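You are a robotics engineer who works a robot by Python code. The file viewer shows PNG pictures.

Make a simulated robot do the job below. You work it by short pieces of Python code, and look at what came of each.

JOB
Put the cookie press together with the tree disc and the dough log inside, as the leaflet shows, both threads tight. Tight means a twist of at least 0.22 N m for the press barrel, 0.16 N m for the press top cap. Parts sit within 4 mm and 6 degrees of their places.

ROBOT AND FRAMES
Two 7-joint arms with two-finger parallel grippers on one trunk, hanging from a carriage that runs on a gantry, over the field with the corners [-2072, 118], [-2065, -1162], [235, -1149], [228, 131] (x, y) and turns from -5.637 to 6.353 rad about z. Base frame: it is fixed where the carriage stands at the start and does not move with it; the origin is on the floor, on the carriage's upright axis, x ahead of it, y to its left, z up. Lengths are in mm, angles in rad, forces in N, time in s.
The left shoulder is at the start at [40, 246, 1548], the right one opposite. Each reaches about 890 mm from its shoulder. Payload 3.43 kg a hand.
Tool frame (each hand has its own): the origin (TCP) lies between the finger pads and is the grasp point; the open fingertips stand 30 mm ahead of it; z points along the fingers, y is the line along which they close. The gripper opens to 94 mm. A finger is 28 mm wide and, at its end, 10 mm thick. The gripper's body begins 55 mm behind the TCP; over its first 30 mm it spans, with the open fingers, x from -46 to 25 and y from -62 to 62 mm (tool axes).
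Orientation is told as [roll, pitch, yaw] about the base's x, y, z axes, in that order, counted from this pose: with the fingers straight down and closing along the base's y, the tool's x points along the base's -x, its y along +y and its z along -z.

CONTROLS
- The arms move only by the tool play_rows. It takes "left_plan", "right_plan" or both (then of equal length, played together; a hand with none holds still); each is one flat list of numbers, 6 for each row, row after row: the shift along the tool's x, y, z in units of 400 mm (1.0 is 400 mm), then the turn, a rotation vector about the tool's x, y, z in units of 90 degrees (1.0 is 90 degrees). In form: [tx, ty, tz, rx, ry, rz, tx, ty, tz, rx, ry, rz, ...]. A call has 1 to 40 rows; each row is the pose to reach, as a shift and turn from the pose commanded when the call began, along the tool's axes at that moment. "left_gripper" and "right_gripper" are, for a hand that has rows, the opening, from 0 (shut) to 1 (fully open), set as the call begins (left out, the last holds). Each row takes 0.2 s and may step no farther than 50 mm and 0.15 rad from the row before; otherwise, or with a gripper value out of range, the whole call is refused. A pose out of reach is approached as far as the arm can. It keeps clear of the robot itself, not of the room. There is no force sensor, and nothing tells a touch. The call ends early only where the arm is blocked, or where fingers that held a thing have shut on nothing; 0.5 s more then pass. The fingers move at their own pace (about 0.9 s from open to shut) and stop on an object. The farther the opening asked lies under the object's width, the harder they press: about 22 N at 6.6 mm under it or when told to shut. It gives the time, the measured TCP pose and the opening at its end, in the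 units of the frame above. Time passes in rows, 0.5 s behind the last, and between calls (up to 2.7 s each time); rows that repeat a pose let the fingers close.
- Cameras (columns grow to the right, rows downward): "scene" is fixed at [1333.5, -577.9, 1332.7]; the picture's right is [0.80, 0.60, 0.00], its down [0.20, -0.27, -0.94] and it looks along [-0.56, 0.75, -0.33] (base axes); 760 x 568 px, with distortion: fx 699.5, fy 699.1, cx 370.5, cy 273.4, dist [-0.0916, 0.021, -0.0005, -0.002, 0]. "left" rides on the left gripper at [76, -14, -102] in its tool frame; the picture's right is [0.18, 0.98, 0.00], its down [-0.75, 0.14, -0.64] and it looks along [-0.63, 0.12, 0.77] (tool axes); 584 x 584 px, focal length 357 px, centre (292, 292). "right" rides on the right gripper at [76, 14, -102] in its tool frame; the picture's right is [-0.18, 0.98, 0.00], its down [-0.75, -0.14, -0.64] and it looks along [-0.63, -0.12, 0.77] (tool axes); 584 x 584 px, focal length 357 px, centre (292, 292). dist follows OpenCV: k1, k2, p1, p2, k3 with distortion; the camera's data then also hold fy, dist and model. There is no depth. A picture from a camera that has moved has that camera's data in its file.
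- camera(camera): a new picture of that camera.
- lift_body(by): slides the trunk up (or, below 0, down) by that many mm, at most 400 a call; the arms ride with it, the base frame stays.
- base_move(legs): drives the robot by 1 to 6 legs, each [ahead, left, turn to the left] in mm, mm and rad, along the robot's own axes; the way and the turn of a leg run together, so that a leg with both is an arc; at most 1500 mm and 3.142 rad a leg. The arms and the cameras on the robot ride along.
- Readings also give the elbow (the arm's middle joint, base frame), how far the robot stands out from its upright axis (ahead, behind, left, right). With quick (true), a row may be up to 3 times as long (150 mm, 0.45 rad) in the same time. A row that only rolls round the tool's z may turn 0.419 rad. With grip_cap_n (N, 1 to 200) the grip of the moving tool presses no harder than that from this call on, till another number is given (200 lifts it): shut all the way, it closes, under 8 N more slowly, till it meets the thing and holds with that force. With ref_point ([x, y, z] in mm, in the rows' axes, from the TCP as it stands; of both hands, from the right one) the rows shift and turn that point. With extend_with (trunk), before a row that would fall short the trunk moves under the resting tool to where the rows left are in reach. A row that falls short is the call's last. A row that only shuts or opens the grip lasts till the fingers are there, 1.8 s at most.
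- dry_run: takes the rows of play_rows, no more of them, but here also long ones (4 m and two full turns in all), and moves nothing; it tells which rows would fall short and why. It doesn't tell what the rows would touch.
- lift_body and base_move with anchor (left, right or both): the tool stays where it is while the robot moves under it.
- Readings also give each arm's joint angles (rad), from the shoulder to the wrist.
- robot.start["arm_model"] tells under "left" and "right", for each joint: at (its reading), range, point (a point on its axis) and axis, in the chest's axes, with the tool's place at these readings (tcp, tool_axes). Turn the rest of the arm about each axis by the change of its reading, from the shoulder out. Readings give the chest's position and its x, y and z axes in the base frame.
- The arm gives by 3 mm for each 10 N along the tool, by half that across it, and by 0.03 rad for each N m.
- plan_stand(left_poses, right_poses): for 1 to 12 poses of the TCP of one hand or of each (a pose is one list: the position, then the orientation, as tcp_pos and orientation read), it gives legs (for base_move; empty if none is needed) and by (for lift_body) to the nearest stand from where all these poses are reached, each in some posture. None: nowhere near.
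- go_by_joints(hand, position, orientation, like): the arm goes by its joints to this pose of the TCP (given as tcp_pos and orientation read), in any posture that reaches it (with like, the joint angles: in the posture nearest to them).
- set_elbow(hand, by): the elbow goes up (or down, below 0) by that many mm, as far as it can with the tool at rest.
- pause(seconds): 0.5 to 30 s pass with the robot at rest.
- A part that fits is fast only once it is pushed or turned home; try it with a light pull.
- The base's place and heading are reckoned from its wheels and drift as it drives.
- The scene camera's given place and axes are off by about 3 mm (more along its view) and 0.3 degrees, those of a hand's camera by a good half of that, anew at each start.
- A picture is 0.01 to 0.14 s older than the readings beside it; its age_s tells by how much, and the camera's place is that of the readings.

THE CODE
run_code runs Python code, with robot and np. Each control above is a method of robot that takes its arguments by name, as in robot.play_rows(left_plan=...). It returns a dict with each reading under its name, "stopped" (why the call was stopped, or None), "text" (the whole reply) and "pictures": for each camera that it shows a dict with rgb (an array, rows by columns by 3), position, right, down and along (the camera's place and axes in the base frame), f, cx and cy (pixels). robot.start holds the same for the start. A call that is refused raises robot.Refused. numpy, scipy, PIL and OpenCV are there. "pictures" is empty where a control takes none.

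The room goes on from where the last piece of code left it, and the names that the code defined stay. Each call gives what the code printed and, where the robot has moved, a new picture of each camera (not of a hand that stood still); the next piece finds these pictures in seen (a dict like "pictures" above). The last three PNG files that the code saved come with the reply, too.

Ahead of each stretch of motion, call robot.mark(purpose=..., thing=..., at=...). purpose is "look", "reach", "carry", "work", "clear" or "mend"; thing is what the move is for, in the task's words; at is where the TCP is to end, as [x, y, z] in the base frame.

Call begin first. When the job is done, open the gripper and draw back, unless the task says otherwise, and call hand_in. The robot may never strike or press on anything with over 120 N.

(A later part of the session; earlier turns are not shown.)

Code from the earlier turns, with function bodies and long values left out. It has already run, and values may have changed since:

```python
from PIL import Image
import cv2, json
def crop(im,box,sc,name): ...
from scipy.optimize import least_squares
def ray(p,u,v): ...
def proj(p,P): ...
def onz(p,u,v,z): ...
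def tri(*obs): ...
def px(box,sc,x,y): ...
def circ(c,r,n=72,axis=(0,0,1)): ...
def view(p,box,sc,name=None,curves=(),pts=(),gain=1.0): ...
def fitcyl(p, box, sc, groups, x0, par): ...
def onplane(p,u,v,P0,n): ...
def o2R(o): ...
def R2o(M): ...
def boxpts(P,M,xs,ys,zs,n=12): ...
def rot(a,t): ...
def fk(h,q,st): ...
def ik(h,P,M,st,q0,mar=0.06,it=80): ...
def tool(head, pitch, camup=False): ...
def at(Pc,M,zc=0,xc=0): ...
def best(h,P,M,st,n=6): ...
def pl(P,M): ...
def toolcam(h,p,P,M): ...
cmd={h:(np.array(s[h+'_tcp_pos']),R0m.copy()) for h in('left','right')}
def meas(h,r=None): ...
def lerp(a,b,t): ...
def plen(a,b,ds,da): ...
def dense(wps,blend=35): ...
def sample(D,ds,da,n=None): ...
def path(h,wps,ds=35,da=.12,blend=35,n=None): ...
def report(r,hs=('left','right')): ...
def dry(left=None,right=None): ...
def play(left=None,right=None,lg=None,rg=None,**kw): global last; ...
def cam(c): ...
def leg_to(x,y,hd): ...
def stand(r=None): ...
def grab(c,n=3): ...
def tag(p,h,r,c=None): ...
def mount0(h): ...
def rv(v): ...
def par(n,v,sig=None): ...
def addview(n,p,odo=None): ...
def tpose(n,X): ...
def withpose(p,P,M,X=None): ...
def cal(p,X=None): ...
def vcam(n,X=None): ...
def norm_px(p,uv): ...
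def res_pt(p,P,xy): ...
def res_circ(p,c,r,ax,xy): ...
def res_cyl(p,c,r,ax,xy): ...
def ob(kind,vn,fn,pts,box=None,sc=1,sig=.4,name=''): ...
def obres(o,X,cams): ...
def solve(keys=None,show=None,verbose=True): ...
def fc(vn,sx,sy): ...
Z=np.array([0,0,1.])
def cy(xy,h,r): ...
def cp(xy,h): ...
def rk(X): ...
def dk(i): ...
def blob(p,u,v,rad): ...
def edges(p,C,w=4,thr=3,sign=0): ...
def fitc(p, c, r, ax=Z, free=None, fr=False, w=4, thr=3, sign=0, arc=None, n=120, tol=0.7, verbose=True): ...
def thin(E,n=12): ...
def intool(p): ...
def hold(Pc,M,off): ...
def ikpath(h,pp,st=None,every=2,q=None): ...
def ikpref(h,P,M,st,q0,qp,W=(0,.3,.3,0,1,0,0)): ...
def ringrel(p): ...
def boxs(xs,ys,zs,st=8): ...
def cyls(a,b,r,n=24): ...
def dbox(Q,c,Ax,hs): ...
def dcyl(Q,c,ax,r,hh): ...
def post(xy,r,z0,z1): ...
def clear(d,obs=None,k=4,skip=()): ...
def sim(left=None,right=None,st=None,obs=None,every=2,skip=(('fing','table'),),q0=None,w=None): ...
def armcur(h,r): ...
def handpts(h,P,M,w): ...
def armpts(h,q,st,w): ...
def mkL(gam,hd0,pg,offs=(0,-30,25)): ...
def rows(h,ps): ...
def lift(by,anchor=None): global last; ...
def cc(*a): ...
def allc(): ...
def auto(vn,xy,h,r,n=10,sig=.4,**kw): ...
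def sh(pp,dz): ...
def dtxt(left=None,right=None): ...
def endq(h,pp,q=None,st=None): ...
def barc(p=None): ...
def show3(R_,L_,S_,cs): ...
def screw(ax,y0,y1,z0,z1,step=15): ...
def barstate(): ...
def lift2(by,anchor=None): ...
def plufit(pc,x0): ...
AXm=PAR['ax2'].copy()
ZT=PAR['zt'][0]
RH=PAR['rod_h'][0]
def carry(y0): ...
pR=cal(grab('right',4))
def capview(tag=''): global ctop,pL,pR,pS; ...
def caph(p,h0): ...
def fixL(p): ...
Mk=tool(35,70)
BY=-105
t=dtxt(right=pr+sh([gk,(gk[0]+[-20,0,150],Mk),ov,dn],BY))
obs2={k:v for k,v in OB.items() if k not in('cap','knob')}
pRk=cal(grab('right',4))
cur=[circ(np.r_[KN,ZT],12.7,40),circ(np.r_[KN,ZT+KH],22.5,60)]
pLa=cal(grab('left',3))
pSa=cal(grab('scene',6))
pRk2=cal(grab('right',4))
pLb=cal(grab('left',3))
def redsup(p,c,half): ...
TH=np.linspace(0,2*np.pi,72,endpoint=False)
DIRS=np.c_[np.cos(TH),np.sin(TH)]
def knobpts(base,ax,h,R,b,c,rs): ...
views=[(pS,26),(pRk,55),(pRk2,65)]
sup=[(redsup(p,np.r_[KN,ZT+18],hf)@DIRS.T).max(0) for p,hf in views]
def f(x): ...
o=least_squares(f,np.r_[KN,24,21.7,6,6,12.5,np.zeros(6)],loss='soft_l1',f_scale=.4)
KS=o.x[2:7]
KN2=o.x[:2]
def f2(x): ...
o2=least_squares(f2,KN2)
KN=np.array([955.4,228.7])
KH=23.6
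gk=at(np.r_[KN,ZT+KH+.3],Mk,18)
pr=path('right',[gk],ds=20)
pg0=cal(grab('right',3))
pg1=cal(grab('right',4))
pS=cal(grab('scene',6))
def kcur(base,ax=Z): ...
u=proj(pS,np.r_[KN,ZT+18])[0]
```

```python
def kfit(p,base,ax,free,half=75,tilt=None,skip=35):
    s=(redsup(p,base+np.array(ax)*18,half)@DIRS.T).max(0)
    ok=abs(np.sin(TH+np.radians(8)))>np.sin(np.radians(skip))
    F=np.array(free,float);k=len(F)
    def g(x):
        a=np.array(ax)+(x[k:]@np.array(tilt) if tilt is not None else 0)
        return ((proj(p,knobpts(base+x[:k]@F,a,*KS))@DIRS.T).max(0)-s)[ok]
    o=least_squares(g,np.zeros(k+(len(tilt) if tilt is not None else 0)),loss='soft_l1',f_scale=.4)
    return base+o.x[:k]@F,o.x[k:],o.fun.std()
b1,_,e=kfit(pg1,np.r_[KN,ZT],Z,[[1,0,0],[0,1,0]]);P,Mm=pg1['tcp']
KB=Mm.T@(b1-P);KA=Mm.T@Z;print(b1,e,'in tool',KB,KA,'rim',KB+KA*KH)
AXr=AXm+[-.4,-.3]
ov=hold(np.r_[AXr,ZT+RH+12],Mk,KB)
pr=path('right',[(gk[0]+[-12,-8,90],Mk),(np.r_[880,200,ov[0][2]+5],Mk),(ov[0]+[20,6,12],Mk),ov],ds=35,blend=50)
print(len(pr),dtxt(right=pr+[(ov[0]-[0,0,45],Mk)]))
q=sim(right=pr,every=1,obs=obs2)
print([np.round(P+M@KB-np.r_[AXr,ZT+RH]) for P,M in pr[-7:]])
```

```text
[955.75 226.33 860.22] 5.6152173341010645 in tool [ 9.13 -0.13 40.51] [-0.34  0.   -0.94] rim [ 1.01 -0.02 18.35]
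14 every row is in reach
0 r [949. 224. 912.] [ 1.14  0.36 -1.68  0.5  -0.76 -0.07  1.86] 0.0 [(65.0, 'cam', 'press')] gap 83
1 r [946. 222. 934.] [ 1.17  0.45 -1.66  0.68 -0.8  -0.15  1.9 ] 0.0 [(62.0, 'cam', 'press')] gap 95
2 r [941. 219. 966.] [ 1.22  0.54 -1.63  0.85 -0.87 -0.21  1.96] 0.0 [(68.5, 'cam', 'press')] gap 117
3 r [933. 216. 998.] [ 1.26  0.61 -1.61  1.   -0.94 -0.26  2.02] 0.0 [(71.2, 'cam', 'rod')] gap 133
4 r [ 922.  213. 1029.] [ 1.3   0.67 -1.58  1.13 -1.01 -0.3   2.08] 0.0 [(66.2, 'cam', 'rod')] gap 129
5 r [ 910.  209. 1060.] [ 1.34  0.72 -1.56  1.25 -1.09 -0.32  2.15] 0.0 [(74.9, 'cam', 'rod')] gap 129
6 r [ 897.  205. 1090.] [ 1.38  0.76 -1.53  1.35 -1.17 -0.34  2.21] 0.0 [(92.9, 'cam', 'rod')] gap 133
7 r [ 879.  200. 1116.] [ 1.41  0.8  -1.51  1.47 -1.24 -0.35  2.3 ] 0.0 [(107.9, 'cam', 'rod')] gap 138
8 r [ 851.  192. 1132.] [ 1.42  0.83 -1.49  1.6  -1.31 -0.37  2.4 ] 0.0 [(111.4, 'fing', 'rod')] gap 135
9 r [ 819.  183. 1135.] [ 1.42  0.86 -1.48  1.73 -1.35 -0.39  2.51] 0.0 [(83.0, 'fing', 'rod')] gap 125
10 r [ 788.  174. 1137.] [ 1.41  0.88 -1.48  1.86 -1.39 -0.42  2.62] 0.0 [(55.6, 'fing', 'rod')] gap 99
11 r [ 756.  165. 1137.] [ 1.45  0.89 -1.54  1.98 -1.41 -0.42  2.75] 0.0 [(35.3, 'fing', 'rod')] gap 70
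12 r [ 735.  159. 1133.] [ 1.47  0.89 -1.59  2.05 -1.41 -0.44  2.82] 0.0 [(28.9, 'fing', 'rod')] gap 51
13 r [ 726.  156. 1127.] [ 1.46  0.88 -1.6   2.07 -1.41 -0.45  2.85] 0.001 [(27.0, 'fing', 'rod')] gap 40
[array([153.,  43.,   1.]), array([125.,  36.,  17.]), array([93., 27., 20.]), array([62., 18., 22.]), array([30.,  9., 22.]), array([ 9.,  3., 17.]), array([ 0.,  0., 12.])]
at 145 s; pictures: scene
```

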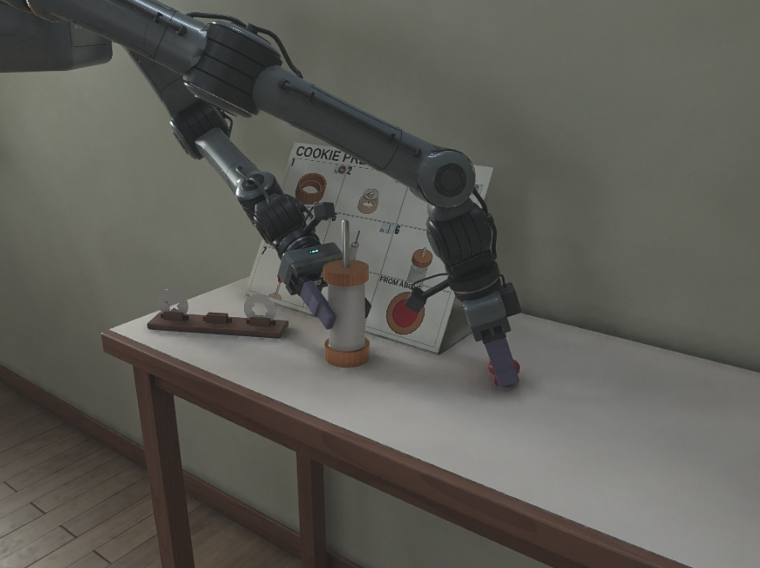

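```python
def redsup(p,c,half):
    u=proj(p,c)[0];x0,y0=int(u[0]-half),int(u[1]-half);x0=max(x0,0);y0=max(y0,0)
    im=p['rgb'][y0:y0+2*half,x0:x0+2*half].astype(np.float32);s=6
    im=cv2.resize(im,None,fx=s,fy=s,interpolation=cv2.INTER_CUBIC)
    red=(im[...,0]+1.5*im[...,2]-2.5*im[...,1])/(im[...,0]+5)
    m=((red>.38)&(im[...,0]>1.25*im[...,2])).astype(np.uint8);m=cv2.morphologyEx(m,cv2.MORPH_OPEN,np.ones((9,9),np.uint8))
    cs=max(cv2.findContours(m,cv2.RETR_EXTERNAL,cv2.CHAIN_APPROX_NONE)[0],key=cv2.contourArea)[:,0]
    return (cs+.5)/s-.5+[x0,y0]
b0,_,e=kfit(pg0,np.r_[KN,ZT],Z,[[1,0,0],[0,1,0]],skip=0);print(b0,e)
b1,_,e=kfit(pg1,np.r_[KN,ZT],Z,[[1,0,0],[0,1,0]]);P,Mm=pg1['tcp']
KB=Mm.T@(b1-P);KA=Mm.T@Z;print(b1,e,'in tool',KB,KA,'rim',KB+KA*KH)
assert e<1.2
ov=hold(np.r_[AXr,ZT+RH+12],Mk,KB)
pr=path('right',[(gk[0]+[-12,-8,90],Mk),(np.r_[880,200,ov[0][2]+5],Mk),(ov[0]+[20,6,12],Mk),ov],ds=35,blend=50)
t=dtxt(right=pr+[(ov[0]-[0,0,45],Mk)]);assert t.startswith('every'),t
robot.mark(purpose='carry',thing='press knob',at=list(ov[0]-[0,0,12]))
play(right=pr)
def kview(sc=4):
    global pR,pS,kb,ka
    pR=cal(grab('right',5));pS=cal(grab('scene',8));P,Mm=meas('right');kb=P+Mm@KB;ka=Mm@KA;print('knob base',kb,'over tip',kb-np.r_[AXr,ZT+RH])
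    cur=kcur(kb,ka)+[circ(np.r_[AXr,ZT+RH-1],4.9,30),circ(np.r_[AXr,ZT+144.3],32.6,90),circ(np.r_[AXr,ZT+144.3],5.85,30)]
    view(pR,(180,20,410,300),sc,'a.png',cur,gain=1.3)
    u=proj(pS,np.r_[AXr,ZT+RH])[0]
    Image.fromarray(np.hstack([view(pS,(u[0]-32,u[1]-45,u[0]+32,u[1]+65),9,None,c_,gain=1.5) for c_ in(cur,[])])).save('b.png')
kview()
```

```text
[955.69 227.36 860.22] 1.0675274890822573
[955.81 226.3  860.22] 4.066835269652025 in tool [ 9.09 -0.18 40.53] [-0.34  0.   -0.94] rim [ 0.98 -0.07 18.37]
Traceback (most recent call last):
  File "code91", line 12, in <module>
    assert e<1.2
           ^^^^^
AssertionError
at 145 s; pictures: none, as the robot has not moved
```

```python
ims=[]
for p,b in((pg0,b0),(pg1,b1)):
    im=view(p,(190,140,400,330),3,curves=kcur(b),gain=1.3)
    for a in redsup(p,b+Z*18,75)[::6]: cv2.circle(im,tuple(int(v) for v in (a-[190,140]+.5)*3),1,(0,255,0),-1)
    ims.append(im)
Image.fromarray(np.hstack(ims)).save('a.png')
print(pg1['rgb'][[185,215,250,270,278],292],pg1['rgb'][260,[260,320,335]],pg1['rgb'][[170,300],292])
```

```text
[[ 92.25  36.5   40.25]
 [110.    49.25  53.  ]
 [ 70.25  32.25  34.  ]
 [ 65.25  34.    35.5 ]
 [ 70.25  39.75  39.5 ]] [[50.75 29.25 30.  ]
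 [56.   32.75 33.25]
 [49.25 34.   33.5 ]] [[ 71.75  64.    62.5 ]
 [126.   123.25 122.  ]]
at 145 s; pictures: a.png
```

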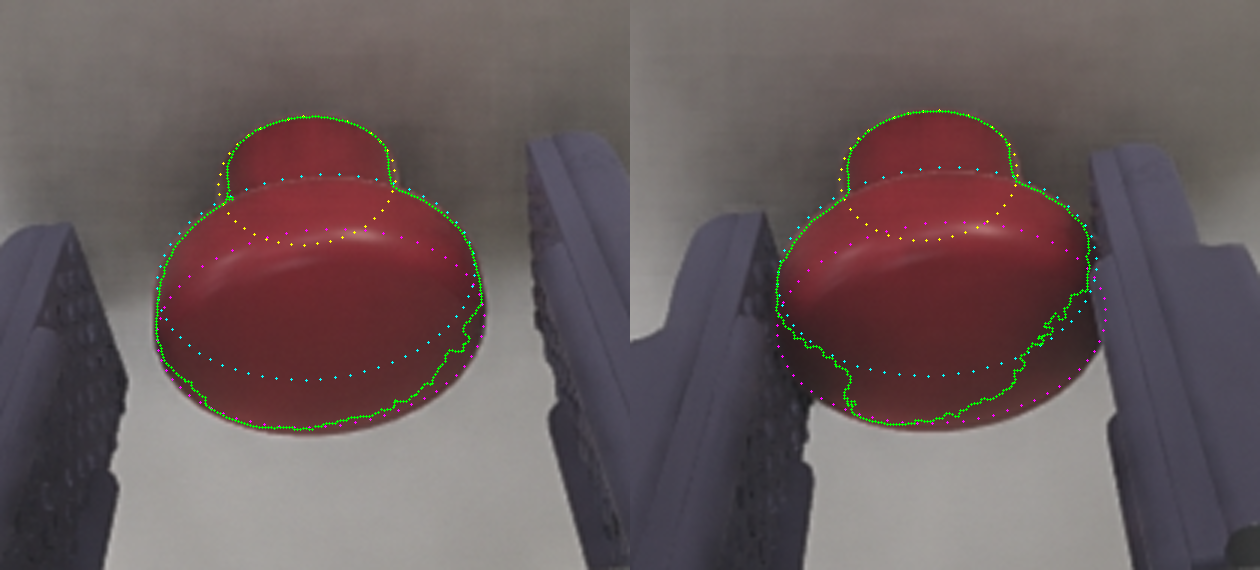

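```python
ov=hold(np.r_[AXr,ZT+RH+12],Mk,KB)
pr=path('right',[(gk[0]+[-12,-8,90],Mk),(np.r_[880,200,ov[0][2]+5],Mk),(ov[0]+[20,6,12],Mk),ov],ds=35,blend=50)
t=dtxt(right=pr+[(ov[0]-[0,0,45],Mk)]);assert t.startswith('every'),t
robot.mark(purpose='carry',thing='press knob',at=list(ov[0]-[0,0,12]))
play(right=pr)
def kview(sc=4):
    global pR,pS,kb,ka
    pR=cal(grab('right',5));pS=cal(grab('scene',8));P,Mm=meas('right');kb=P+Mm@KB;ka=Mm@KA;print('knob base',kb,'over tip',kb-np.r_[AXr,ZT+RH])
    cur=kcur(kb,ka)+[circ(np.r_[AXr,ZT+RH-1],4.9,30),circ(np.r_[AXr,ZT+144.3],32.6,90),circ(np.r_[AXr,ZT+144.3],5.85,30)]
    view(pR,(180,20,410,300),sc,'a.png',cur,gain=1.3)
    u=proj(pS,np.r_[AXr,ZT+RH])[0]
    Image.fromarray(np.hstack([view(pS,(u[0]-32,u[1]-45,u[0]+32,u[1]+65),9,None,c_,gain=1.5) for c_ in(cur,[])])).save('b.png')
kview()
```

```text
t 148.6 stopped None chest [219.9, 15.6, 1432.3]
right [ 726.2  152.9 1125.8] err [ 0.3 -3.4 -1.4] [ 0.005  0.001 -0.   ] grip 42.2 q [1.578, 0.881, -1.752, 2.087, -1.321, -0.421, 2.869] elbow [752.0, -158.9, 1429.3]
knob base [ 730.61  156.   1084.62] over tip [ 0.21 -3.2  10.65]
at 149 s; pictures: scene, right, a.png, b.png
```

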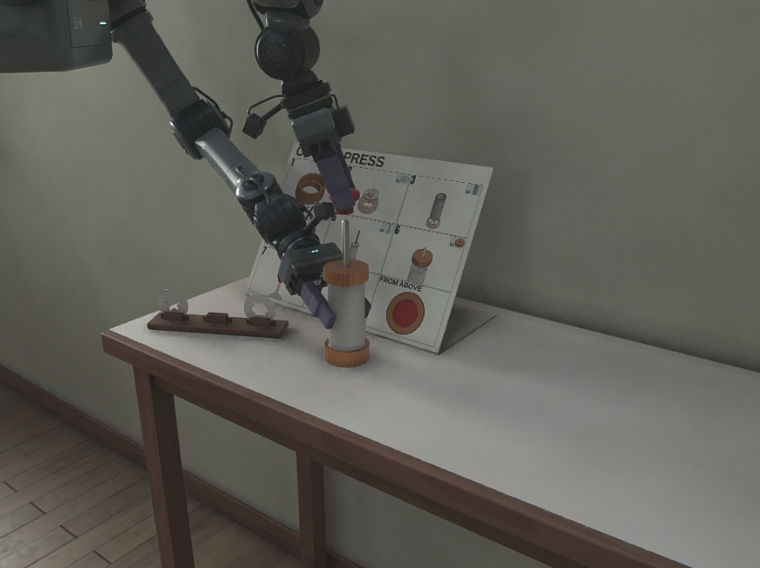

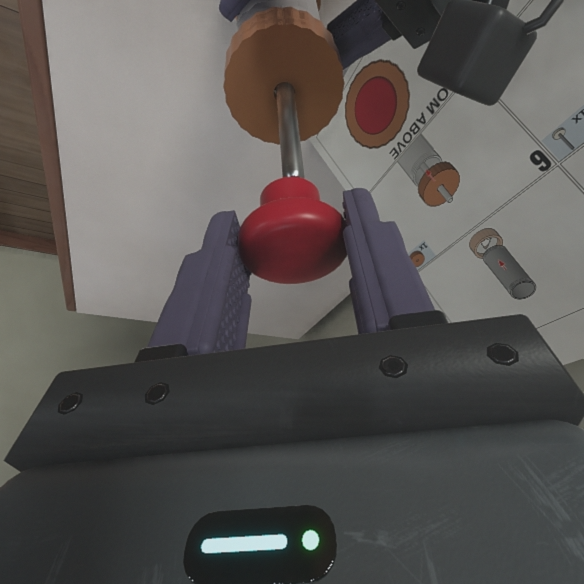

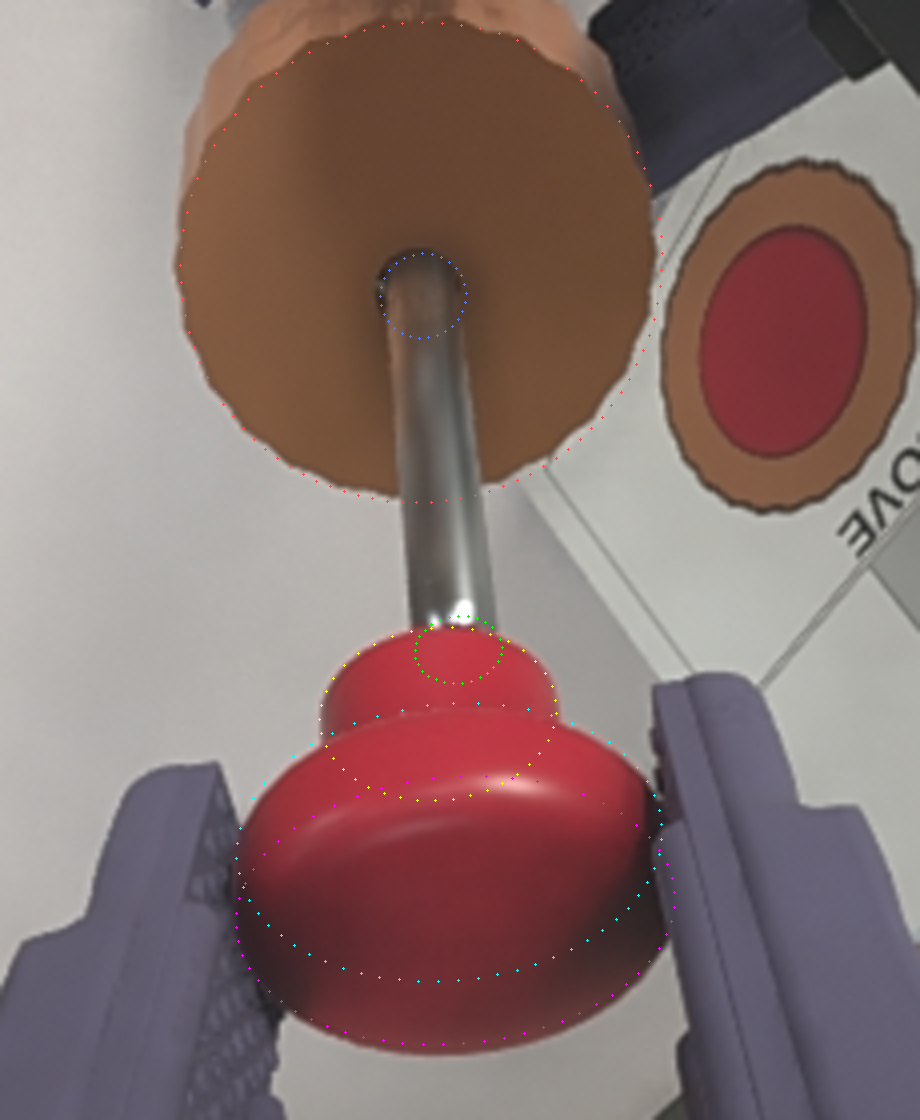

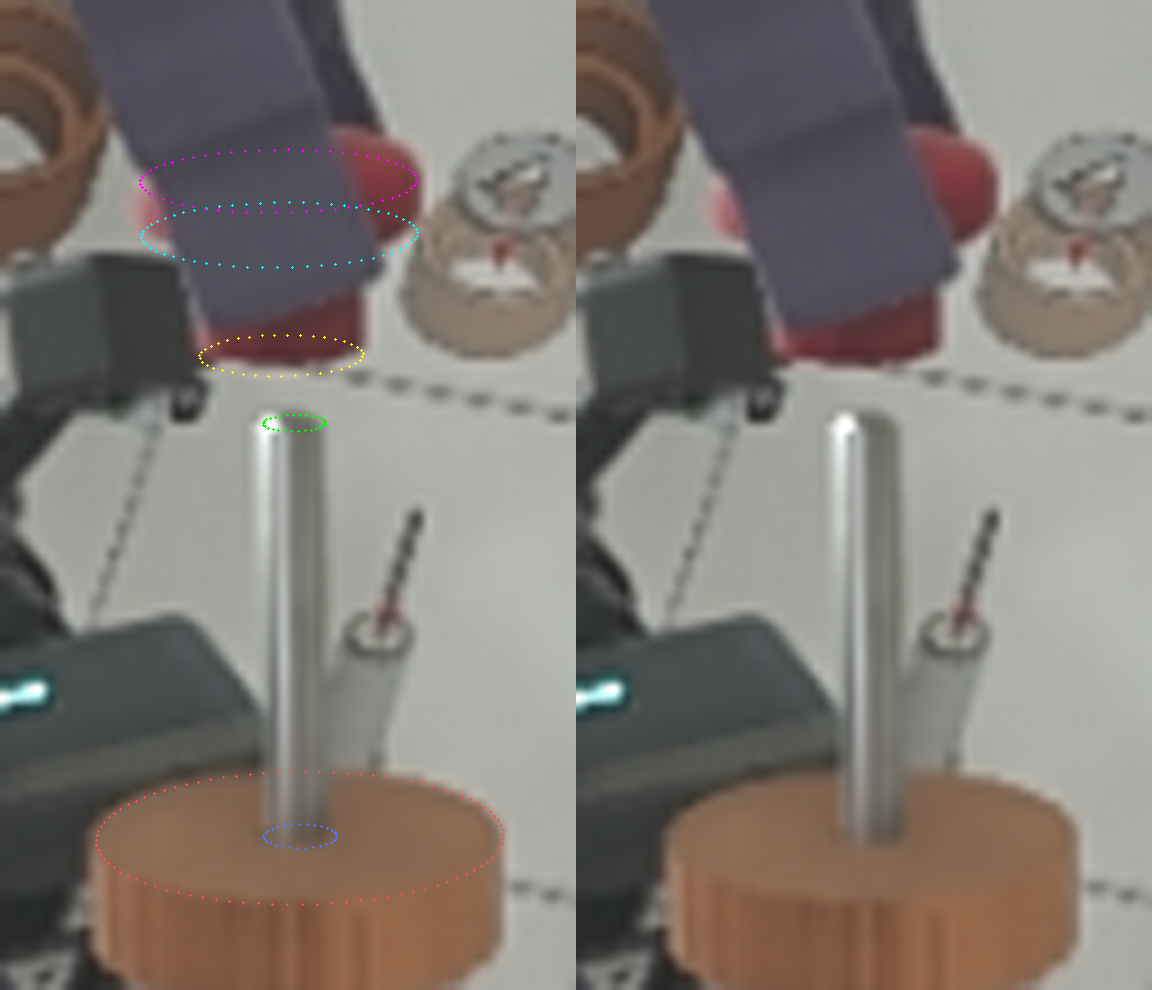

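```python
P0=cmd['right'][0]+[-.7,2.5,0]
play(right=[(P0+[.2,-.7,-3],Mk),(P0+[0,0,-7],Mk),(P0+[0,0,-9.5],Mk)])
kview()
```

```text
t 149.4 stopped None chest [220.0, 15.6, 1432.4]
right [ 724.6  155.3 1118.6] err [-0.6 -3.5  0.9] [ 0.005  0.001 -0.   ] grip 42.2 q [1.559, 0.869, -1.758, 2.07, -1.304, -0.438, 2.862] elbow [755.5, -156.7, 1423.0]
knob base [ 729.01  158.4  1077.42] over tip [-1.39 -0.8   3.45]
at 149 s; pictures: scene, right, a.png, b.png
```

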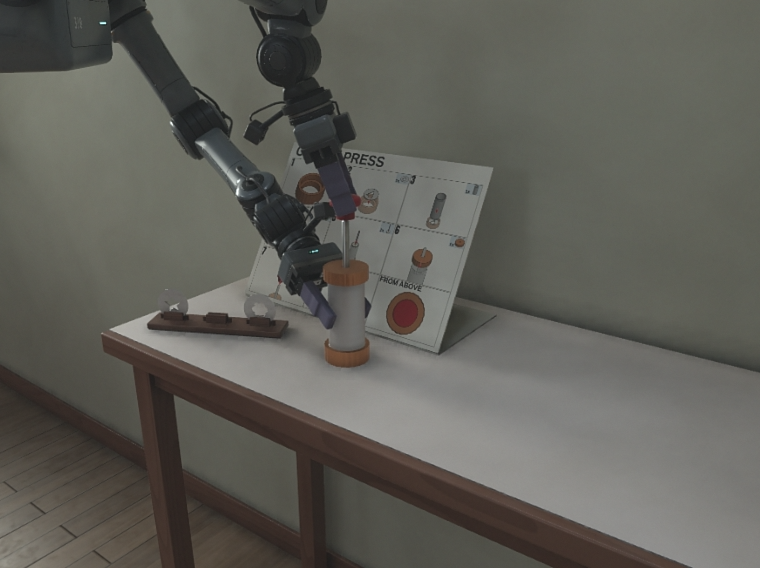

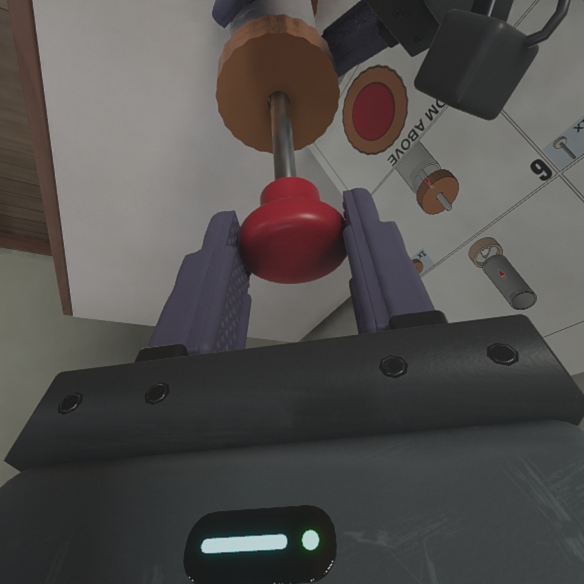

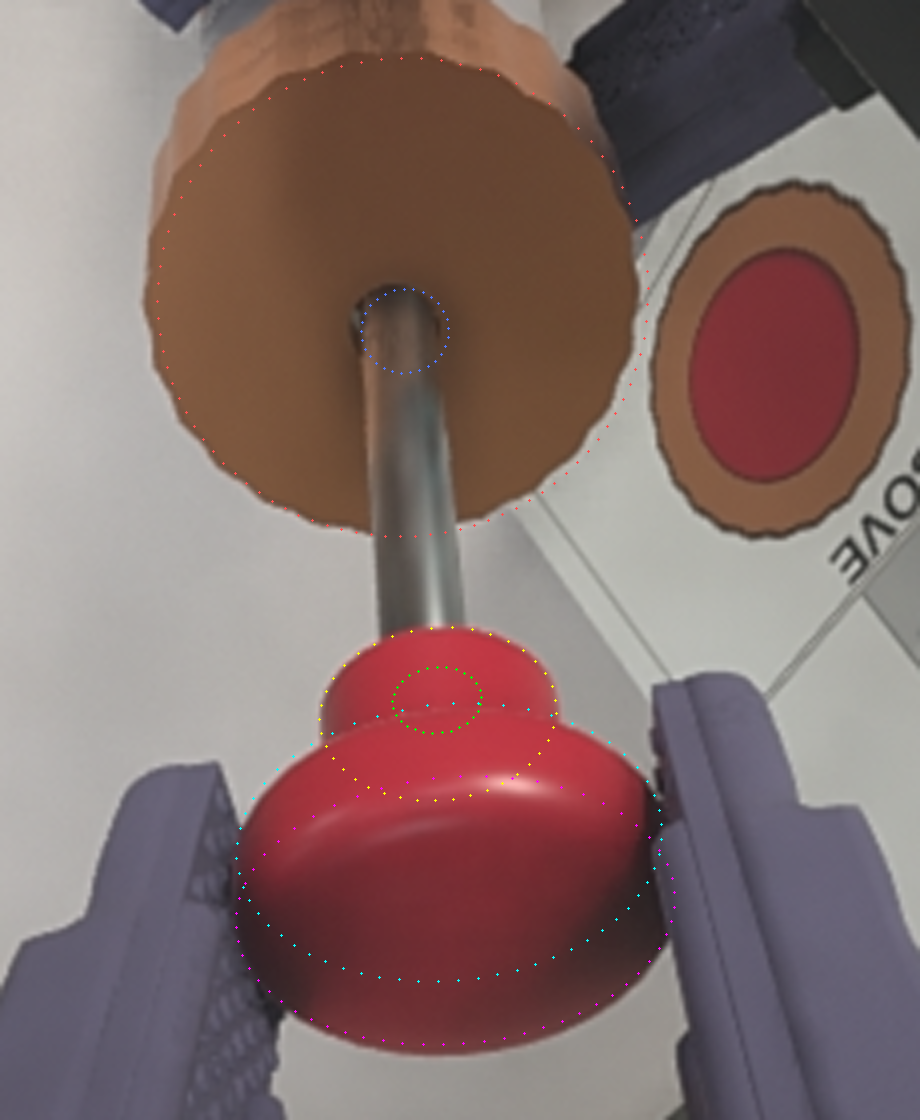

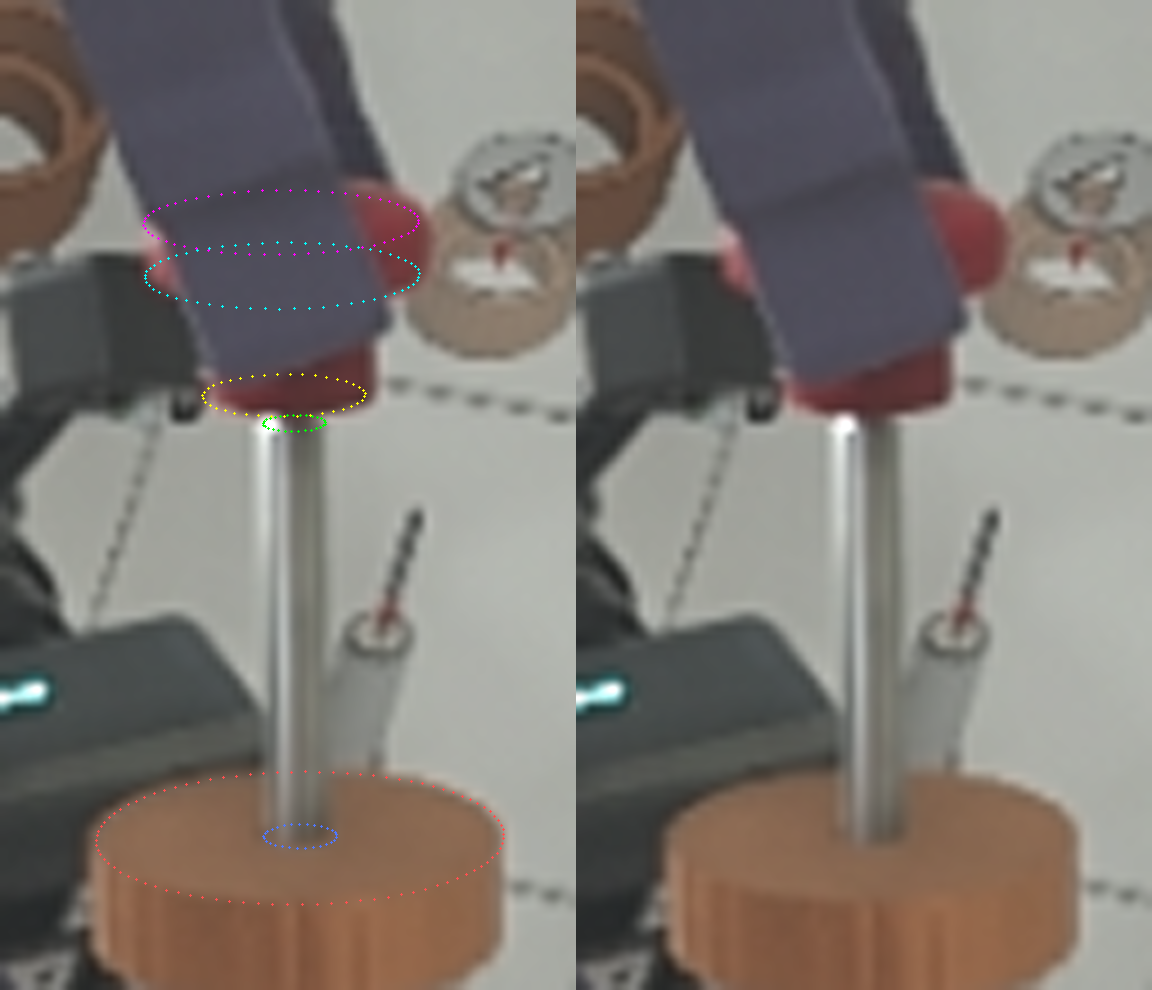

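```python
P1=cmd['right'][0]+[.35,-.95,0]
robot.mark(purpose='work',thing='press knob',at=list(P1-[0,0,20]))
play(right=[(P1+[0,0,-z],Mk) for z in(1.5,4,7,10)])
kview()
```

```text
t 150.5 stopped None chest [220.0, 15.6, 1432.4]
right [ 724.9  155.1 1105.9] err [-0.7 -2.8 -1.8] [ 0.002  0.    -0.002] grip 42.2 q [1.534, 0.869, -1.766, 2.058, -1.279, -0.459, 2.845] elbow [756.7, -157.5, 1418.4]
knob base [ 729.35  158.08 1064.71] over tip [-1.05 -1.13 -9.25]
at 151 s; pictures: scene, right, a.png, b.png
```

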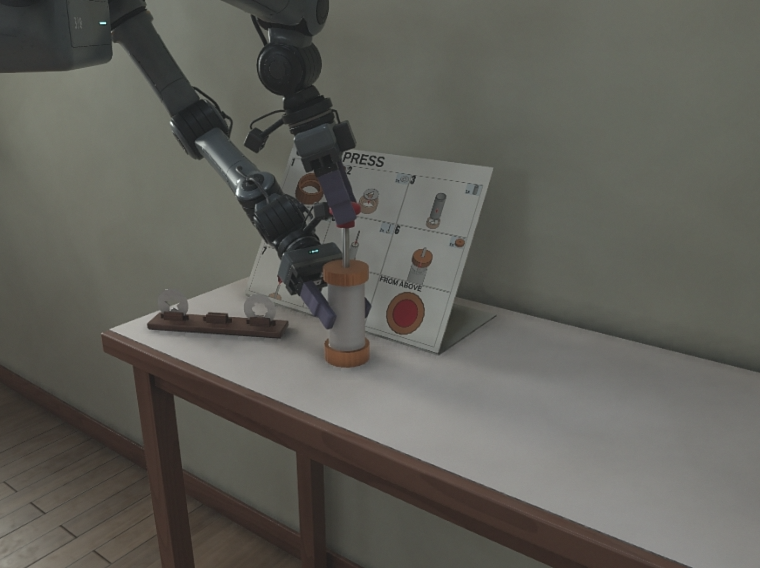

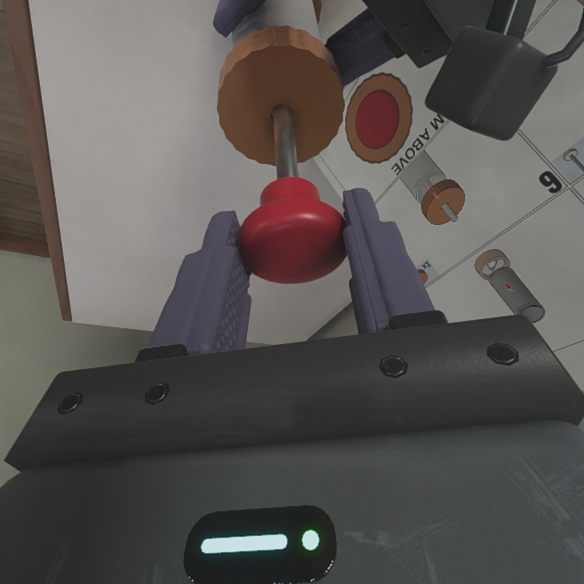

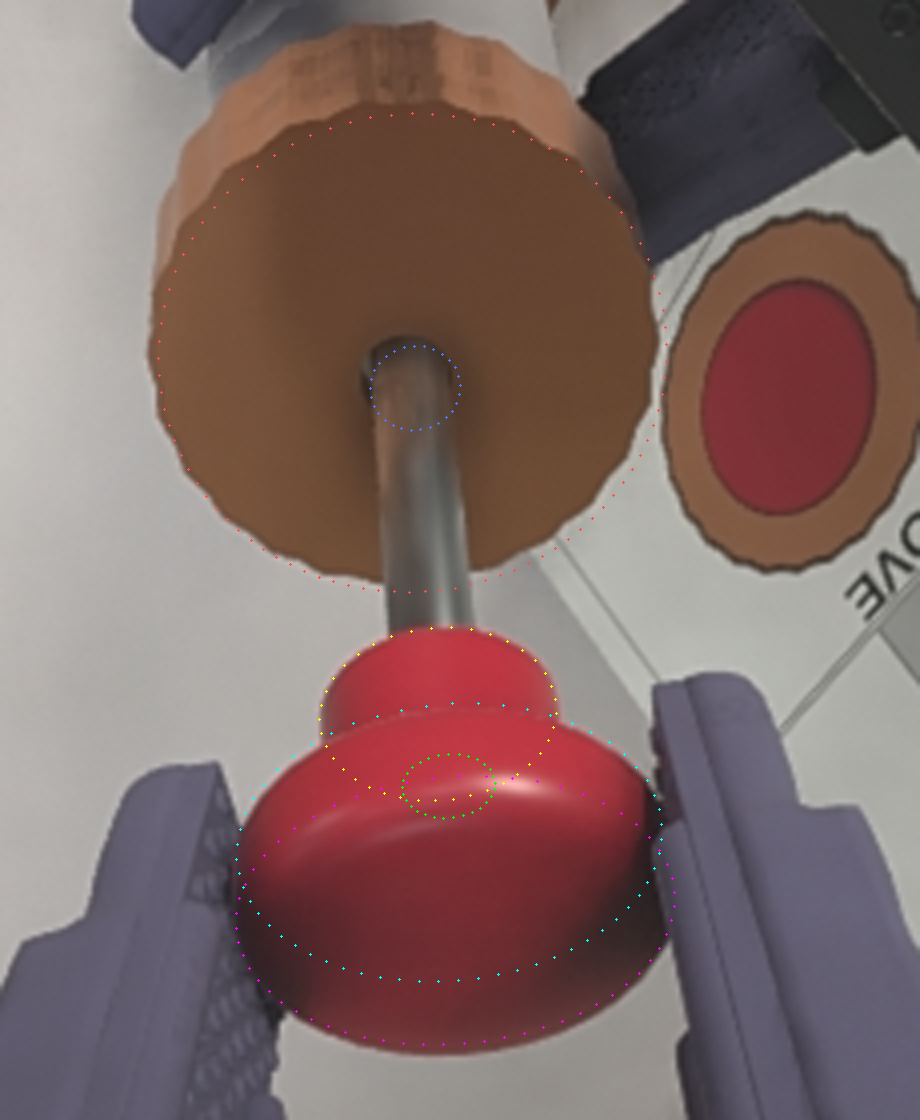

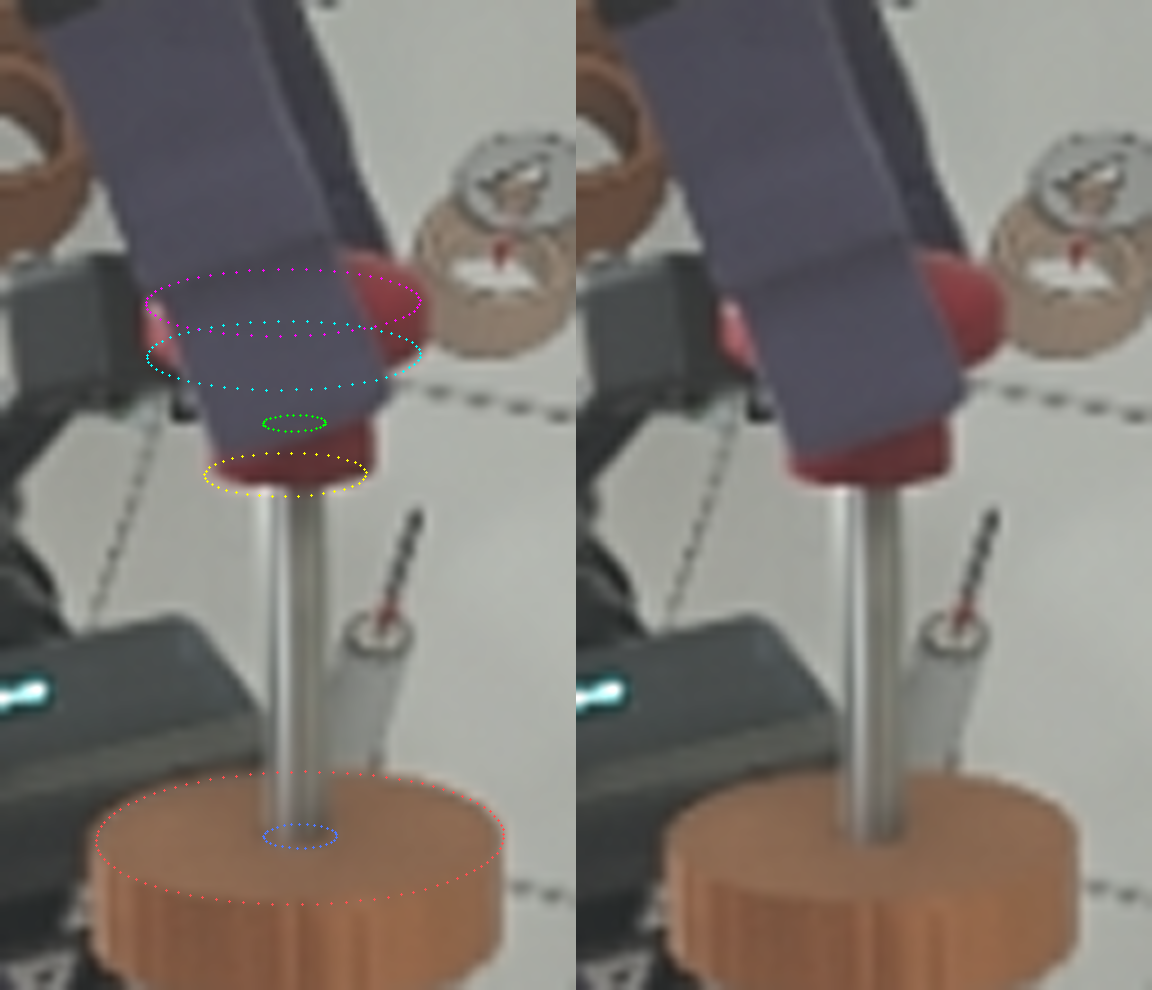

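```python
def kdepth(p):
    # stem's bottom edge seen by the scene camera, as depth of the rod in the knob
    im=p['rgb'].astype(np.float32);red=im[...,0]-im[...,1]
    from scipy.ndimage import map_coordinates
    v=np.array(p['position'][:2])-AXr;v/=np.linalg.norm(v);w=np.array([-v[1],v[0]])
    hs=np.arange(160,260,.1);pf=0
    for a in np.radians([-10,0,10,20,30]):
        q=proj(p,np.c_[np.tile(AXr+12.7*(v*np.cos(a)+w*np.sin(a)),(len(hs),1)),ZT+hs]);pf=pf+map_coordinates(red,[q[:,1],q[:,0]],order=1)/5
    i=np.argmax(pf>25);lo=np.median(pf[max(0,i-80):i-40]);hi=pf[i:i+40].max();j=i-40+np.argmax(pf[i-40:]>(lo+hi)/2)
    return round(RH-hs[j],1)
print('depth',kdepth(pS),'cmd',P1[2]-cmd['right'][0][2])
play(right=[(P1+[0,0,-z],Mk) for z in(12.5,15,17.5,20)])
kview();print('depth',kdepth(pS),'cmd',P1[2]-cmd['right'][0][2])
```

```text
depth 7.8 cmd 10.0
t 151.5 stopped None chest [220.1, 15.7, 1432.5]
right [ 726.1  156.3 1100. ] err [ 0.5 -1.6  2.3] [ 0.004 -0.003 -0.001] grip 42.2 q [1.52, 0.867, -1.77, 2.049, -1.265, -0.476, 2.834] elbow [753.6, -157.6, 1413.6]
knob base [ 730.68  159.37 1058.83] over tip [  0.28   0.17 -15.13]
depth 13.6 cmd 20.0
at 152 s; pictures: scene, right, a.png, b.png
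```

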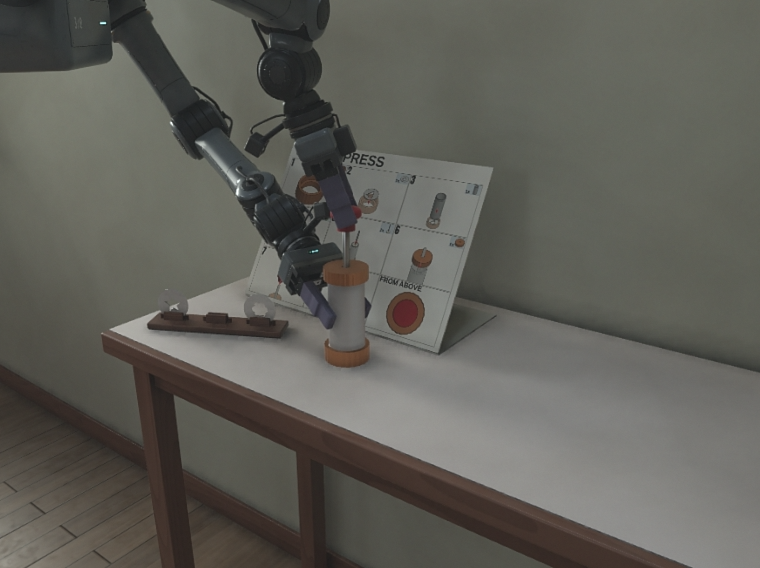

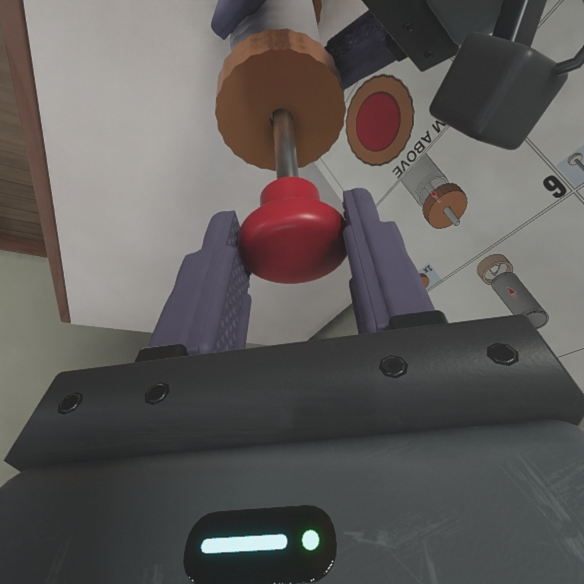

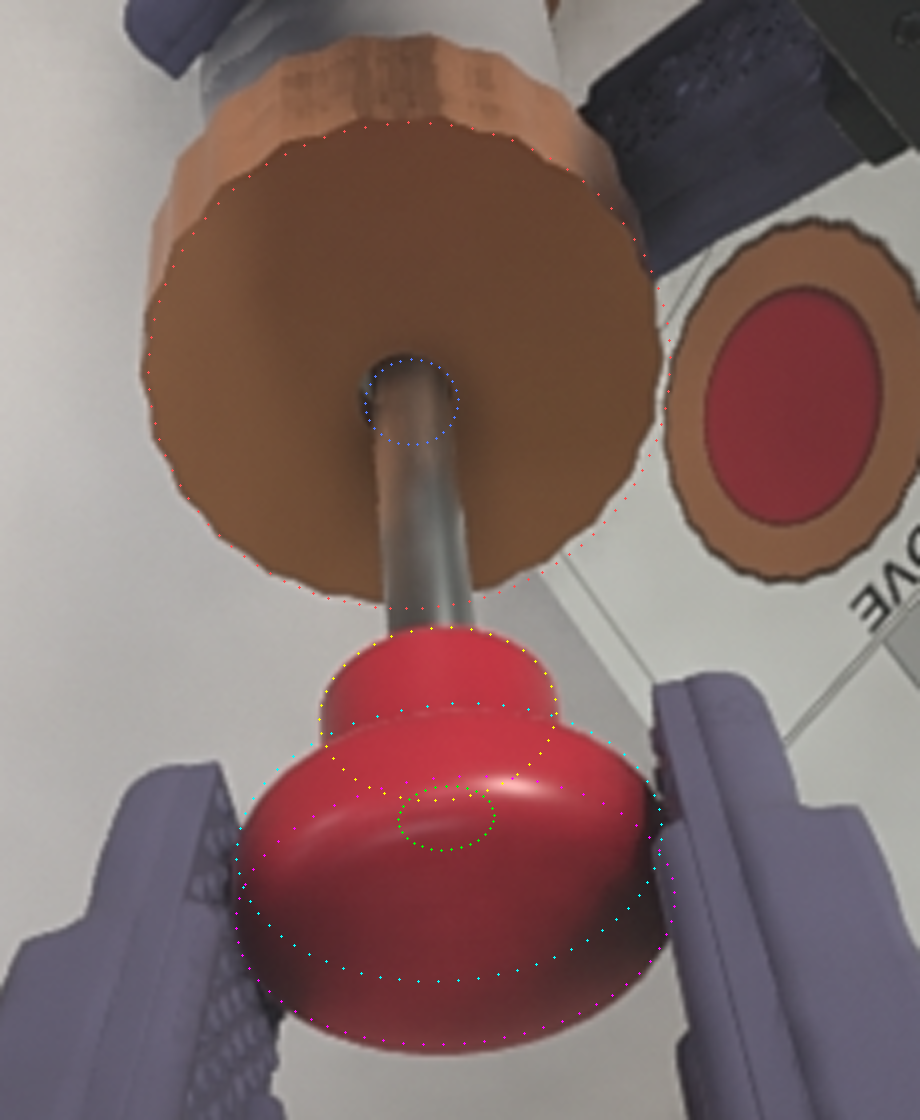

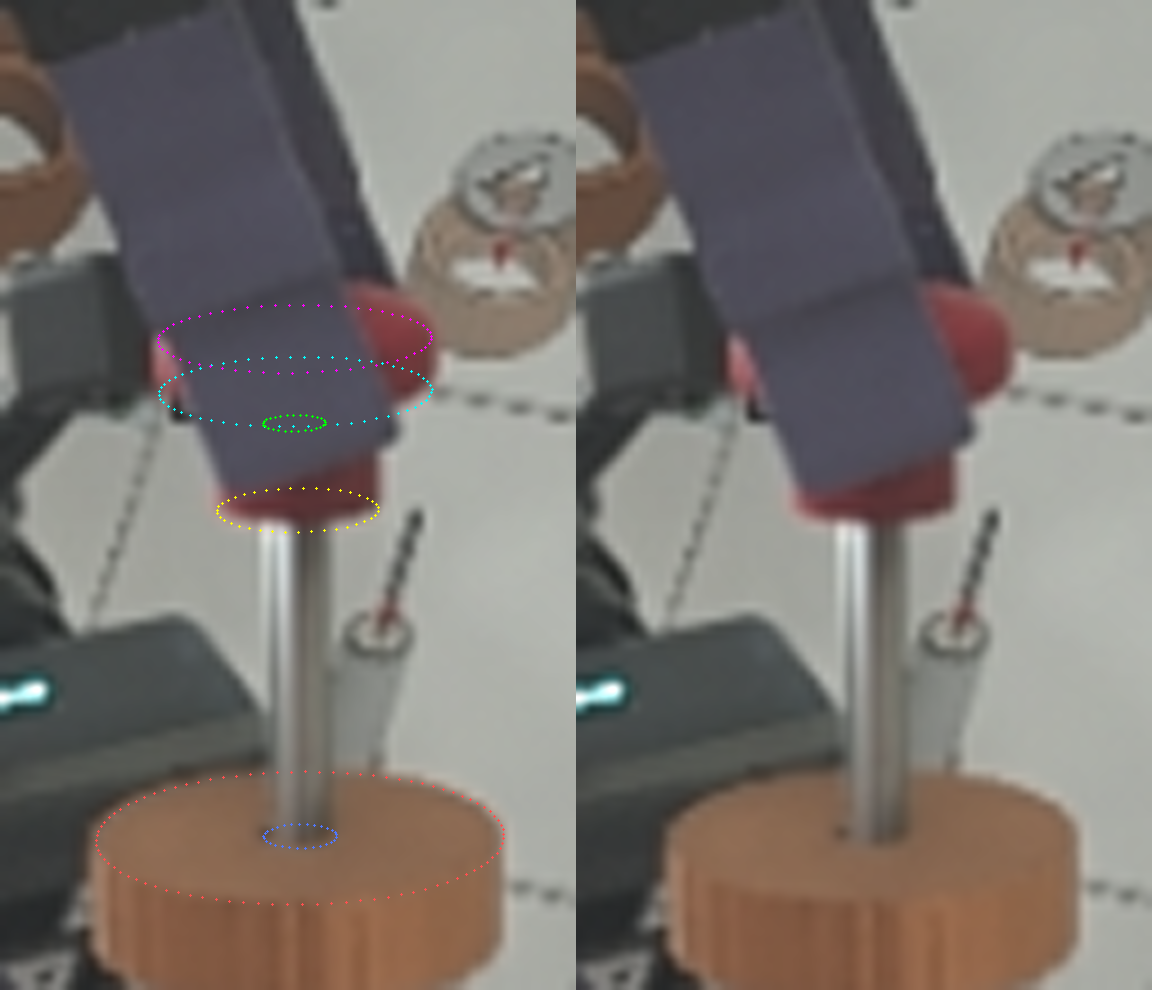

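```python
e35=np.array([np.cos(np.radians(35)),np.sin(np.radians(35)),0])
play(right=[(P1+[0,0,-z]-e35*l,Mk) for z,l in((22,1.0),(24.5,1.7))])
kview();print('depth',kdepth(pS),'cmd',P1[2]-cmd['right'][0][2])
```

```text
t 152.1 stopped None chest [220.4, 15.7, 1432.6]
right [ 726.2  156.3 1099.8] err [ 2.  -0.6  6.6] [ 0.011 -0.006  0.   ] grip 42.2 q [1.517, 0.869, -1.768, 2.053, -1.262, -0.485, 2.834] elbow [753.6, -157.6, 1413.6]
knob base [ 730.89  159.65 1058.67] over tip [  0.49   0.44 -15.3 ]
depth -42.3 cmd 24.5
at 152 s; pictures: scene, a.png, b.png
```

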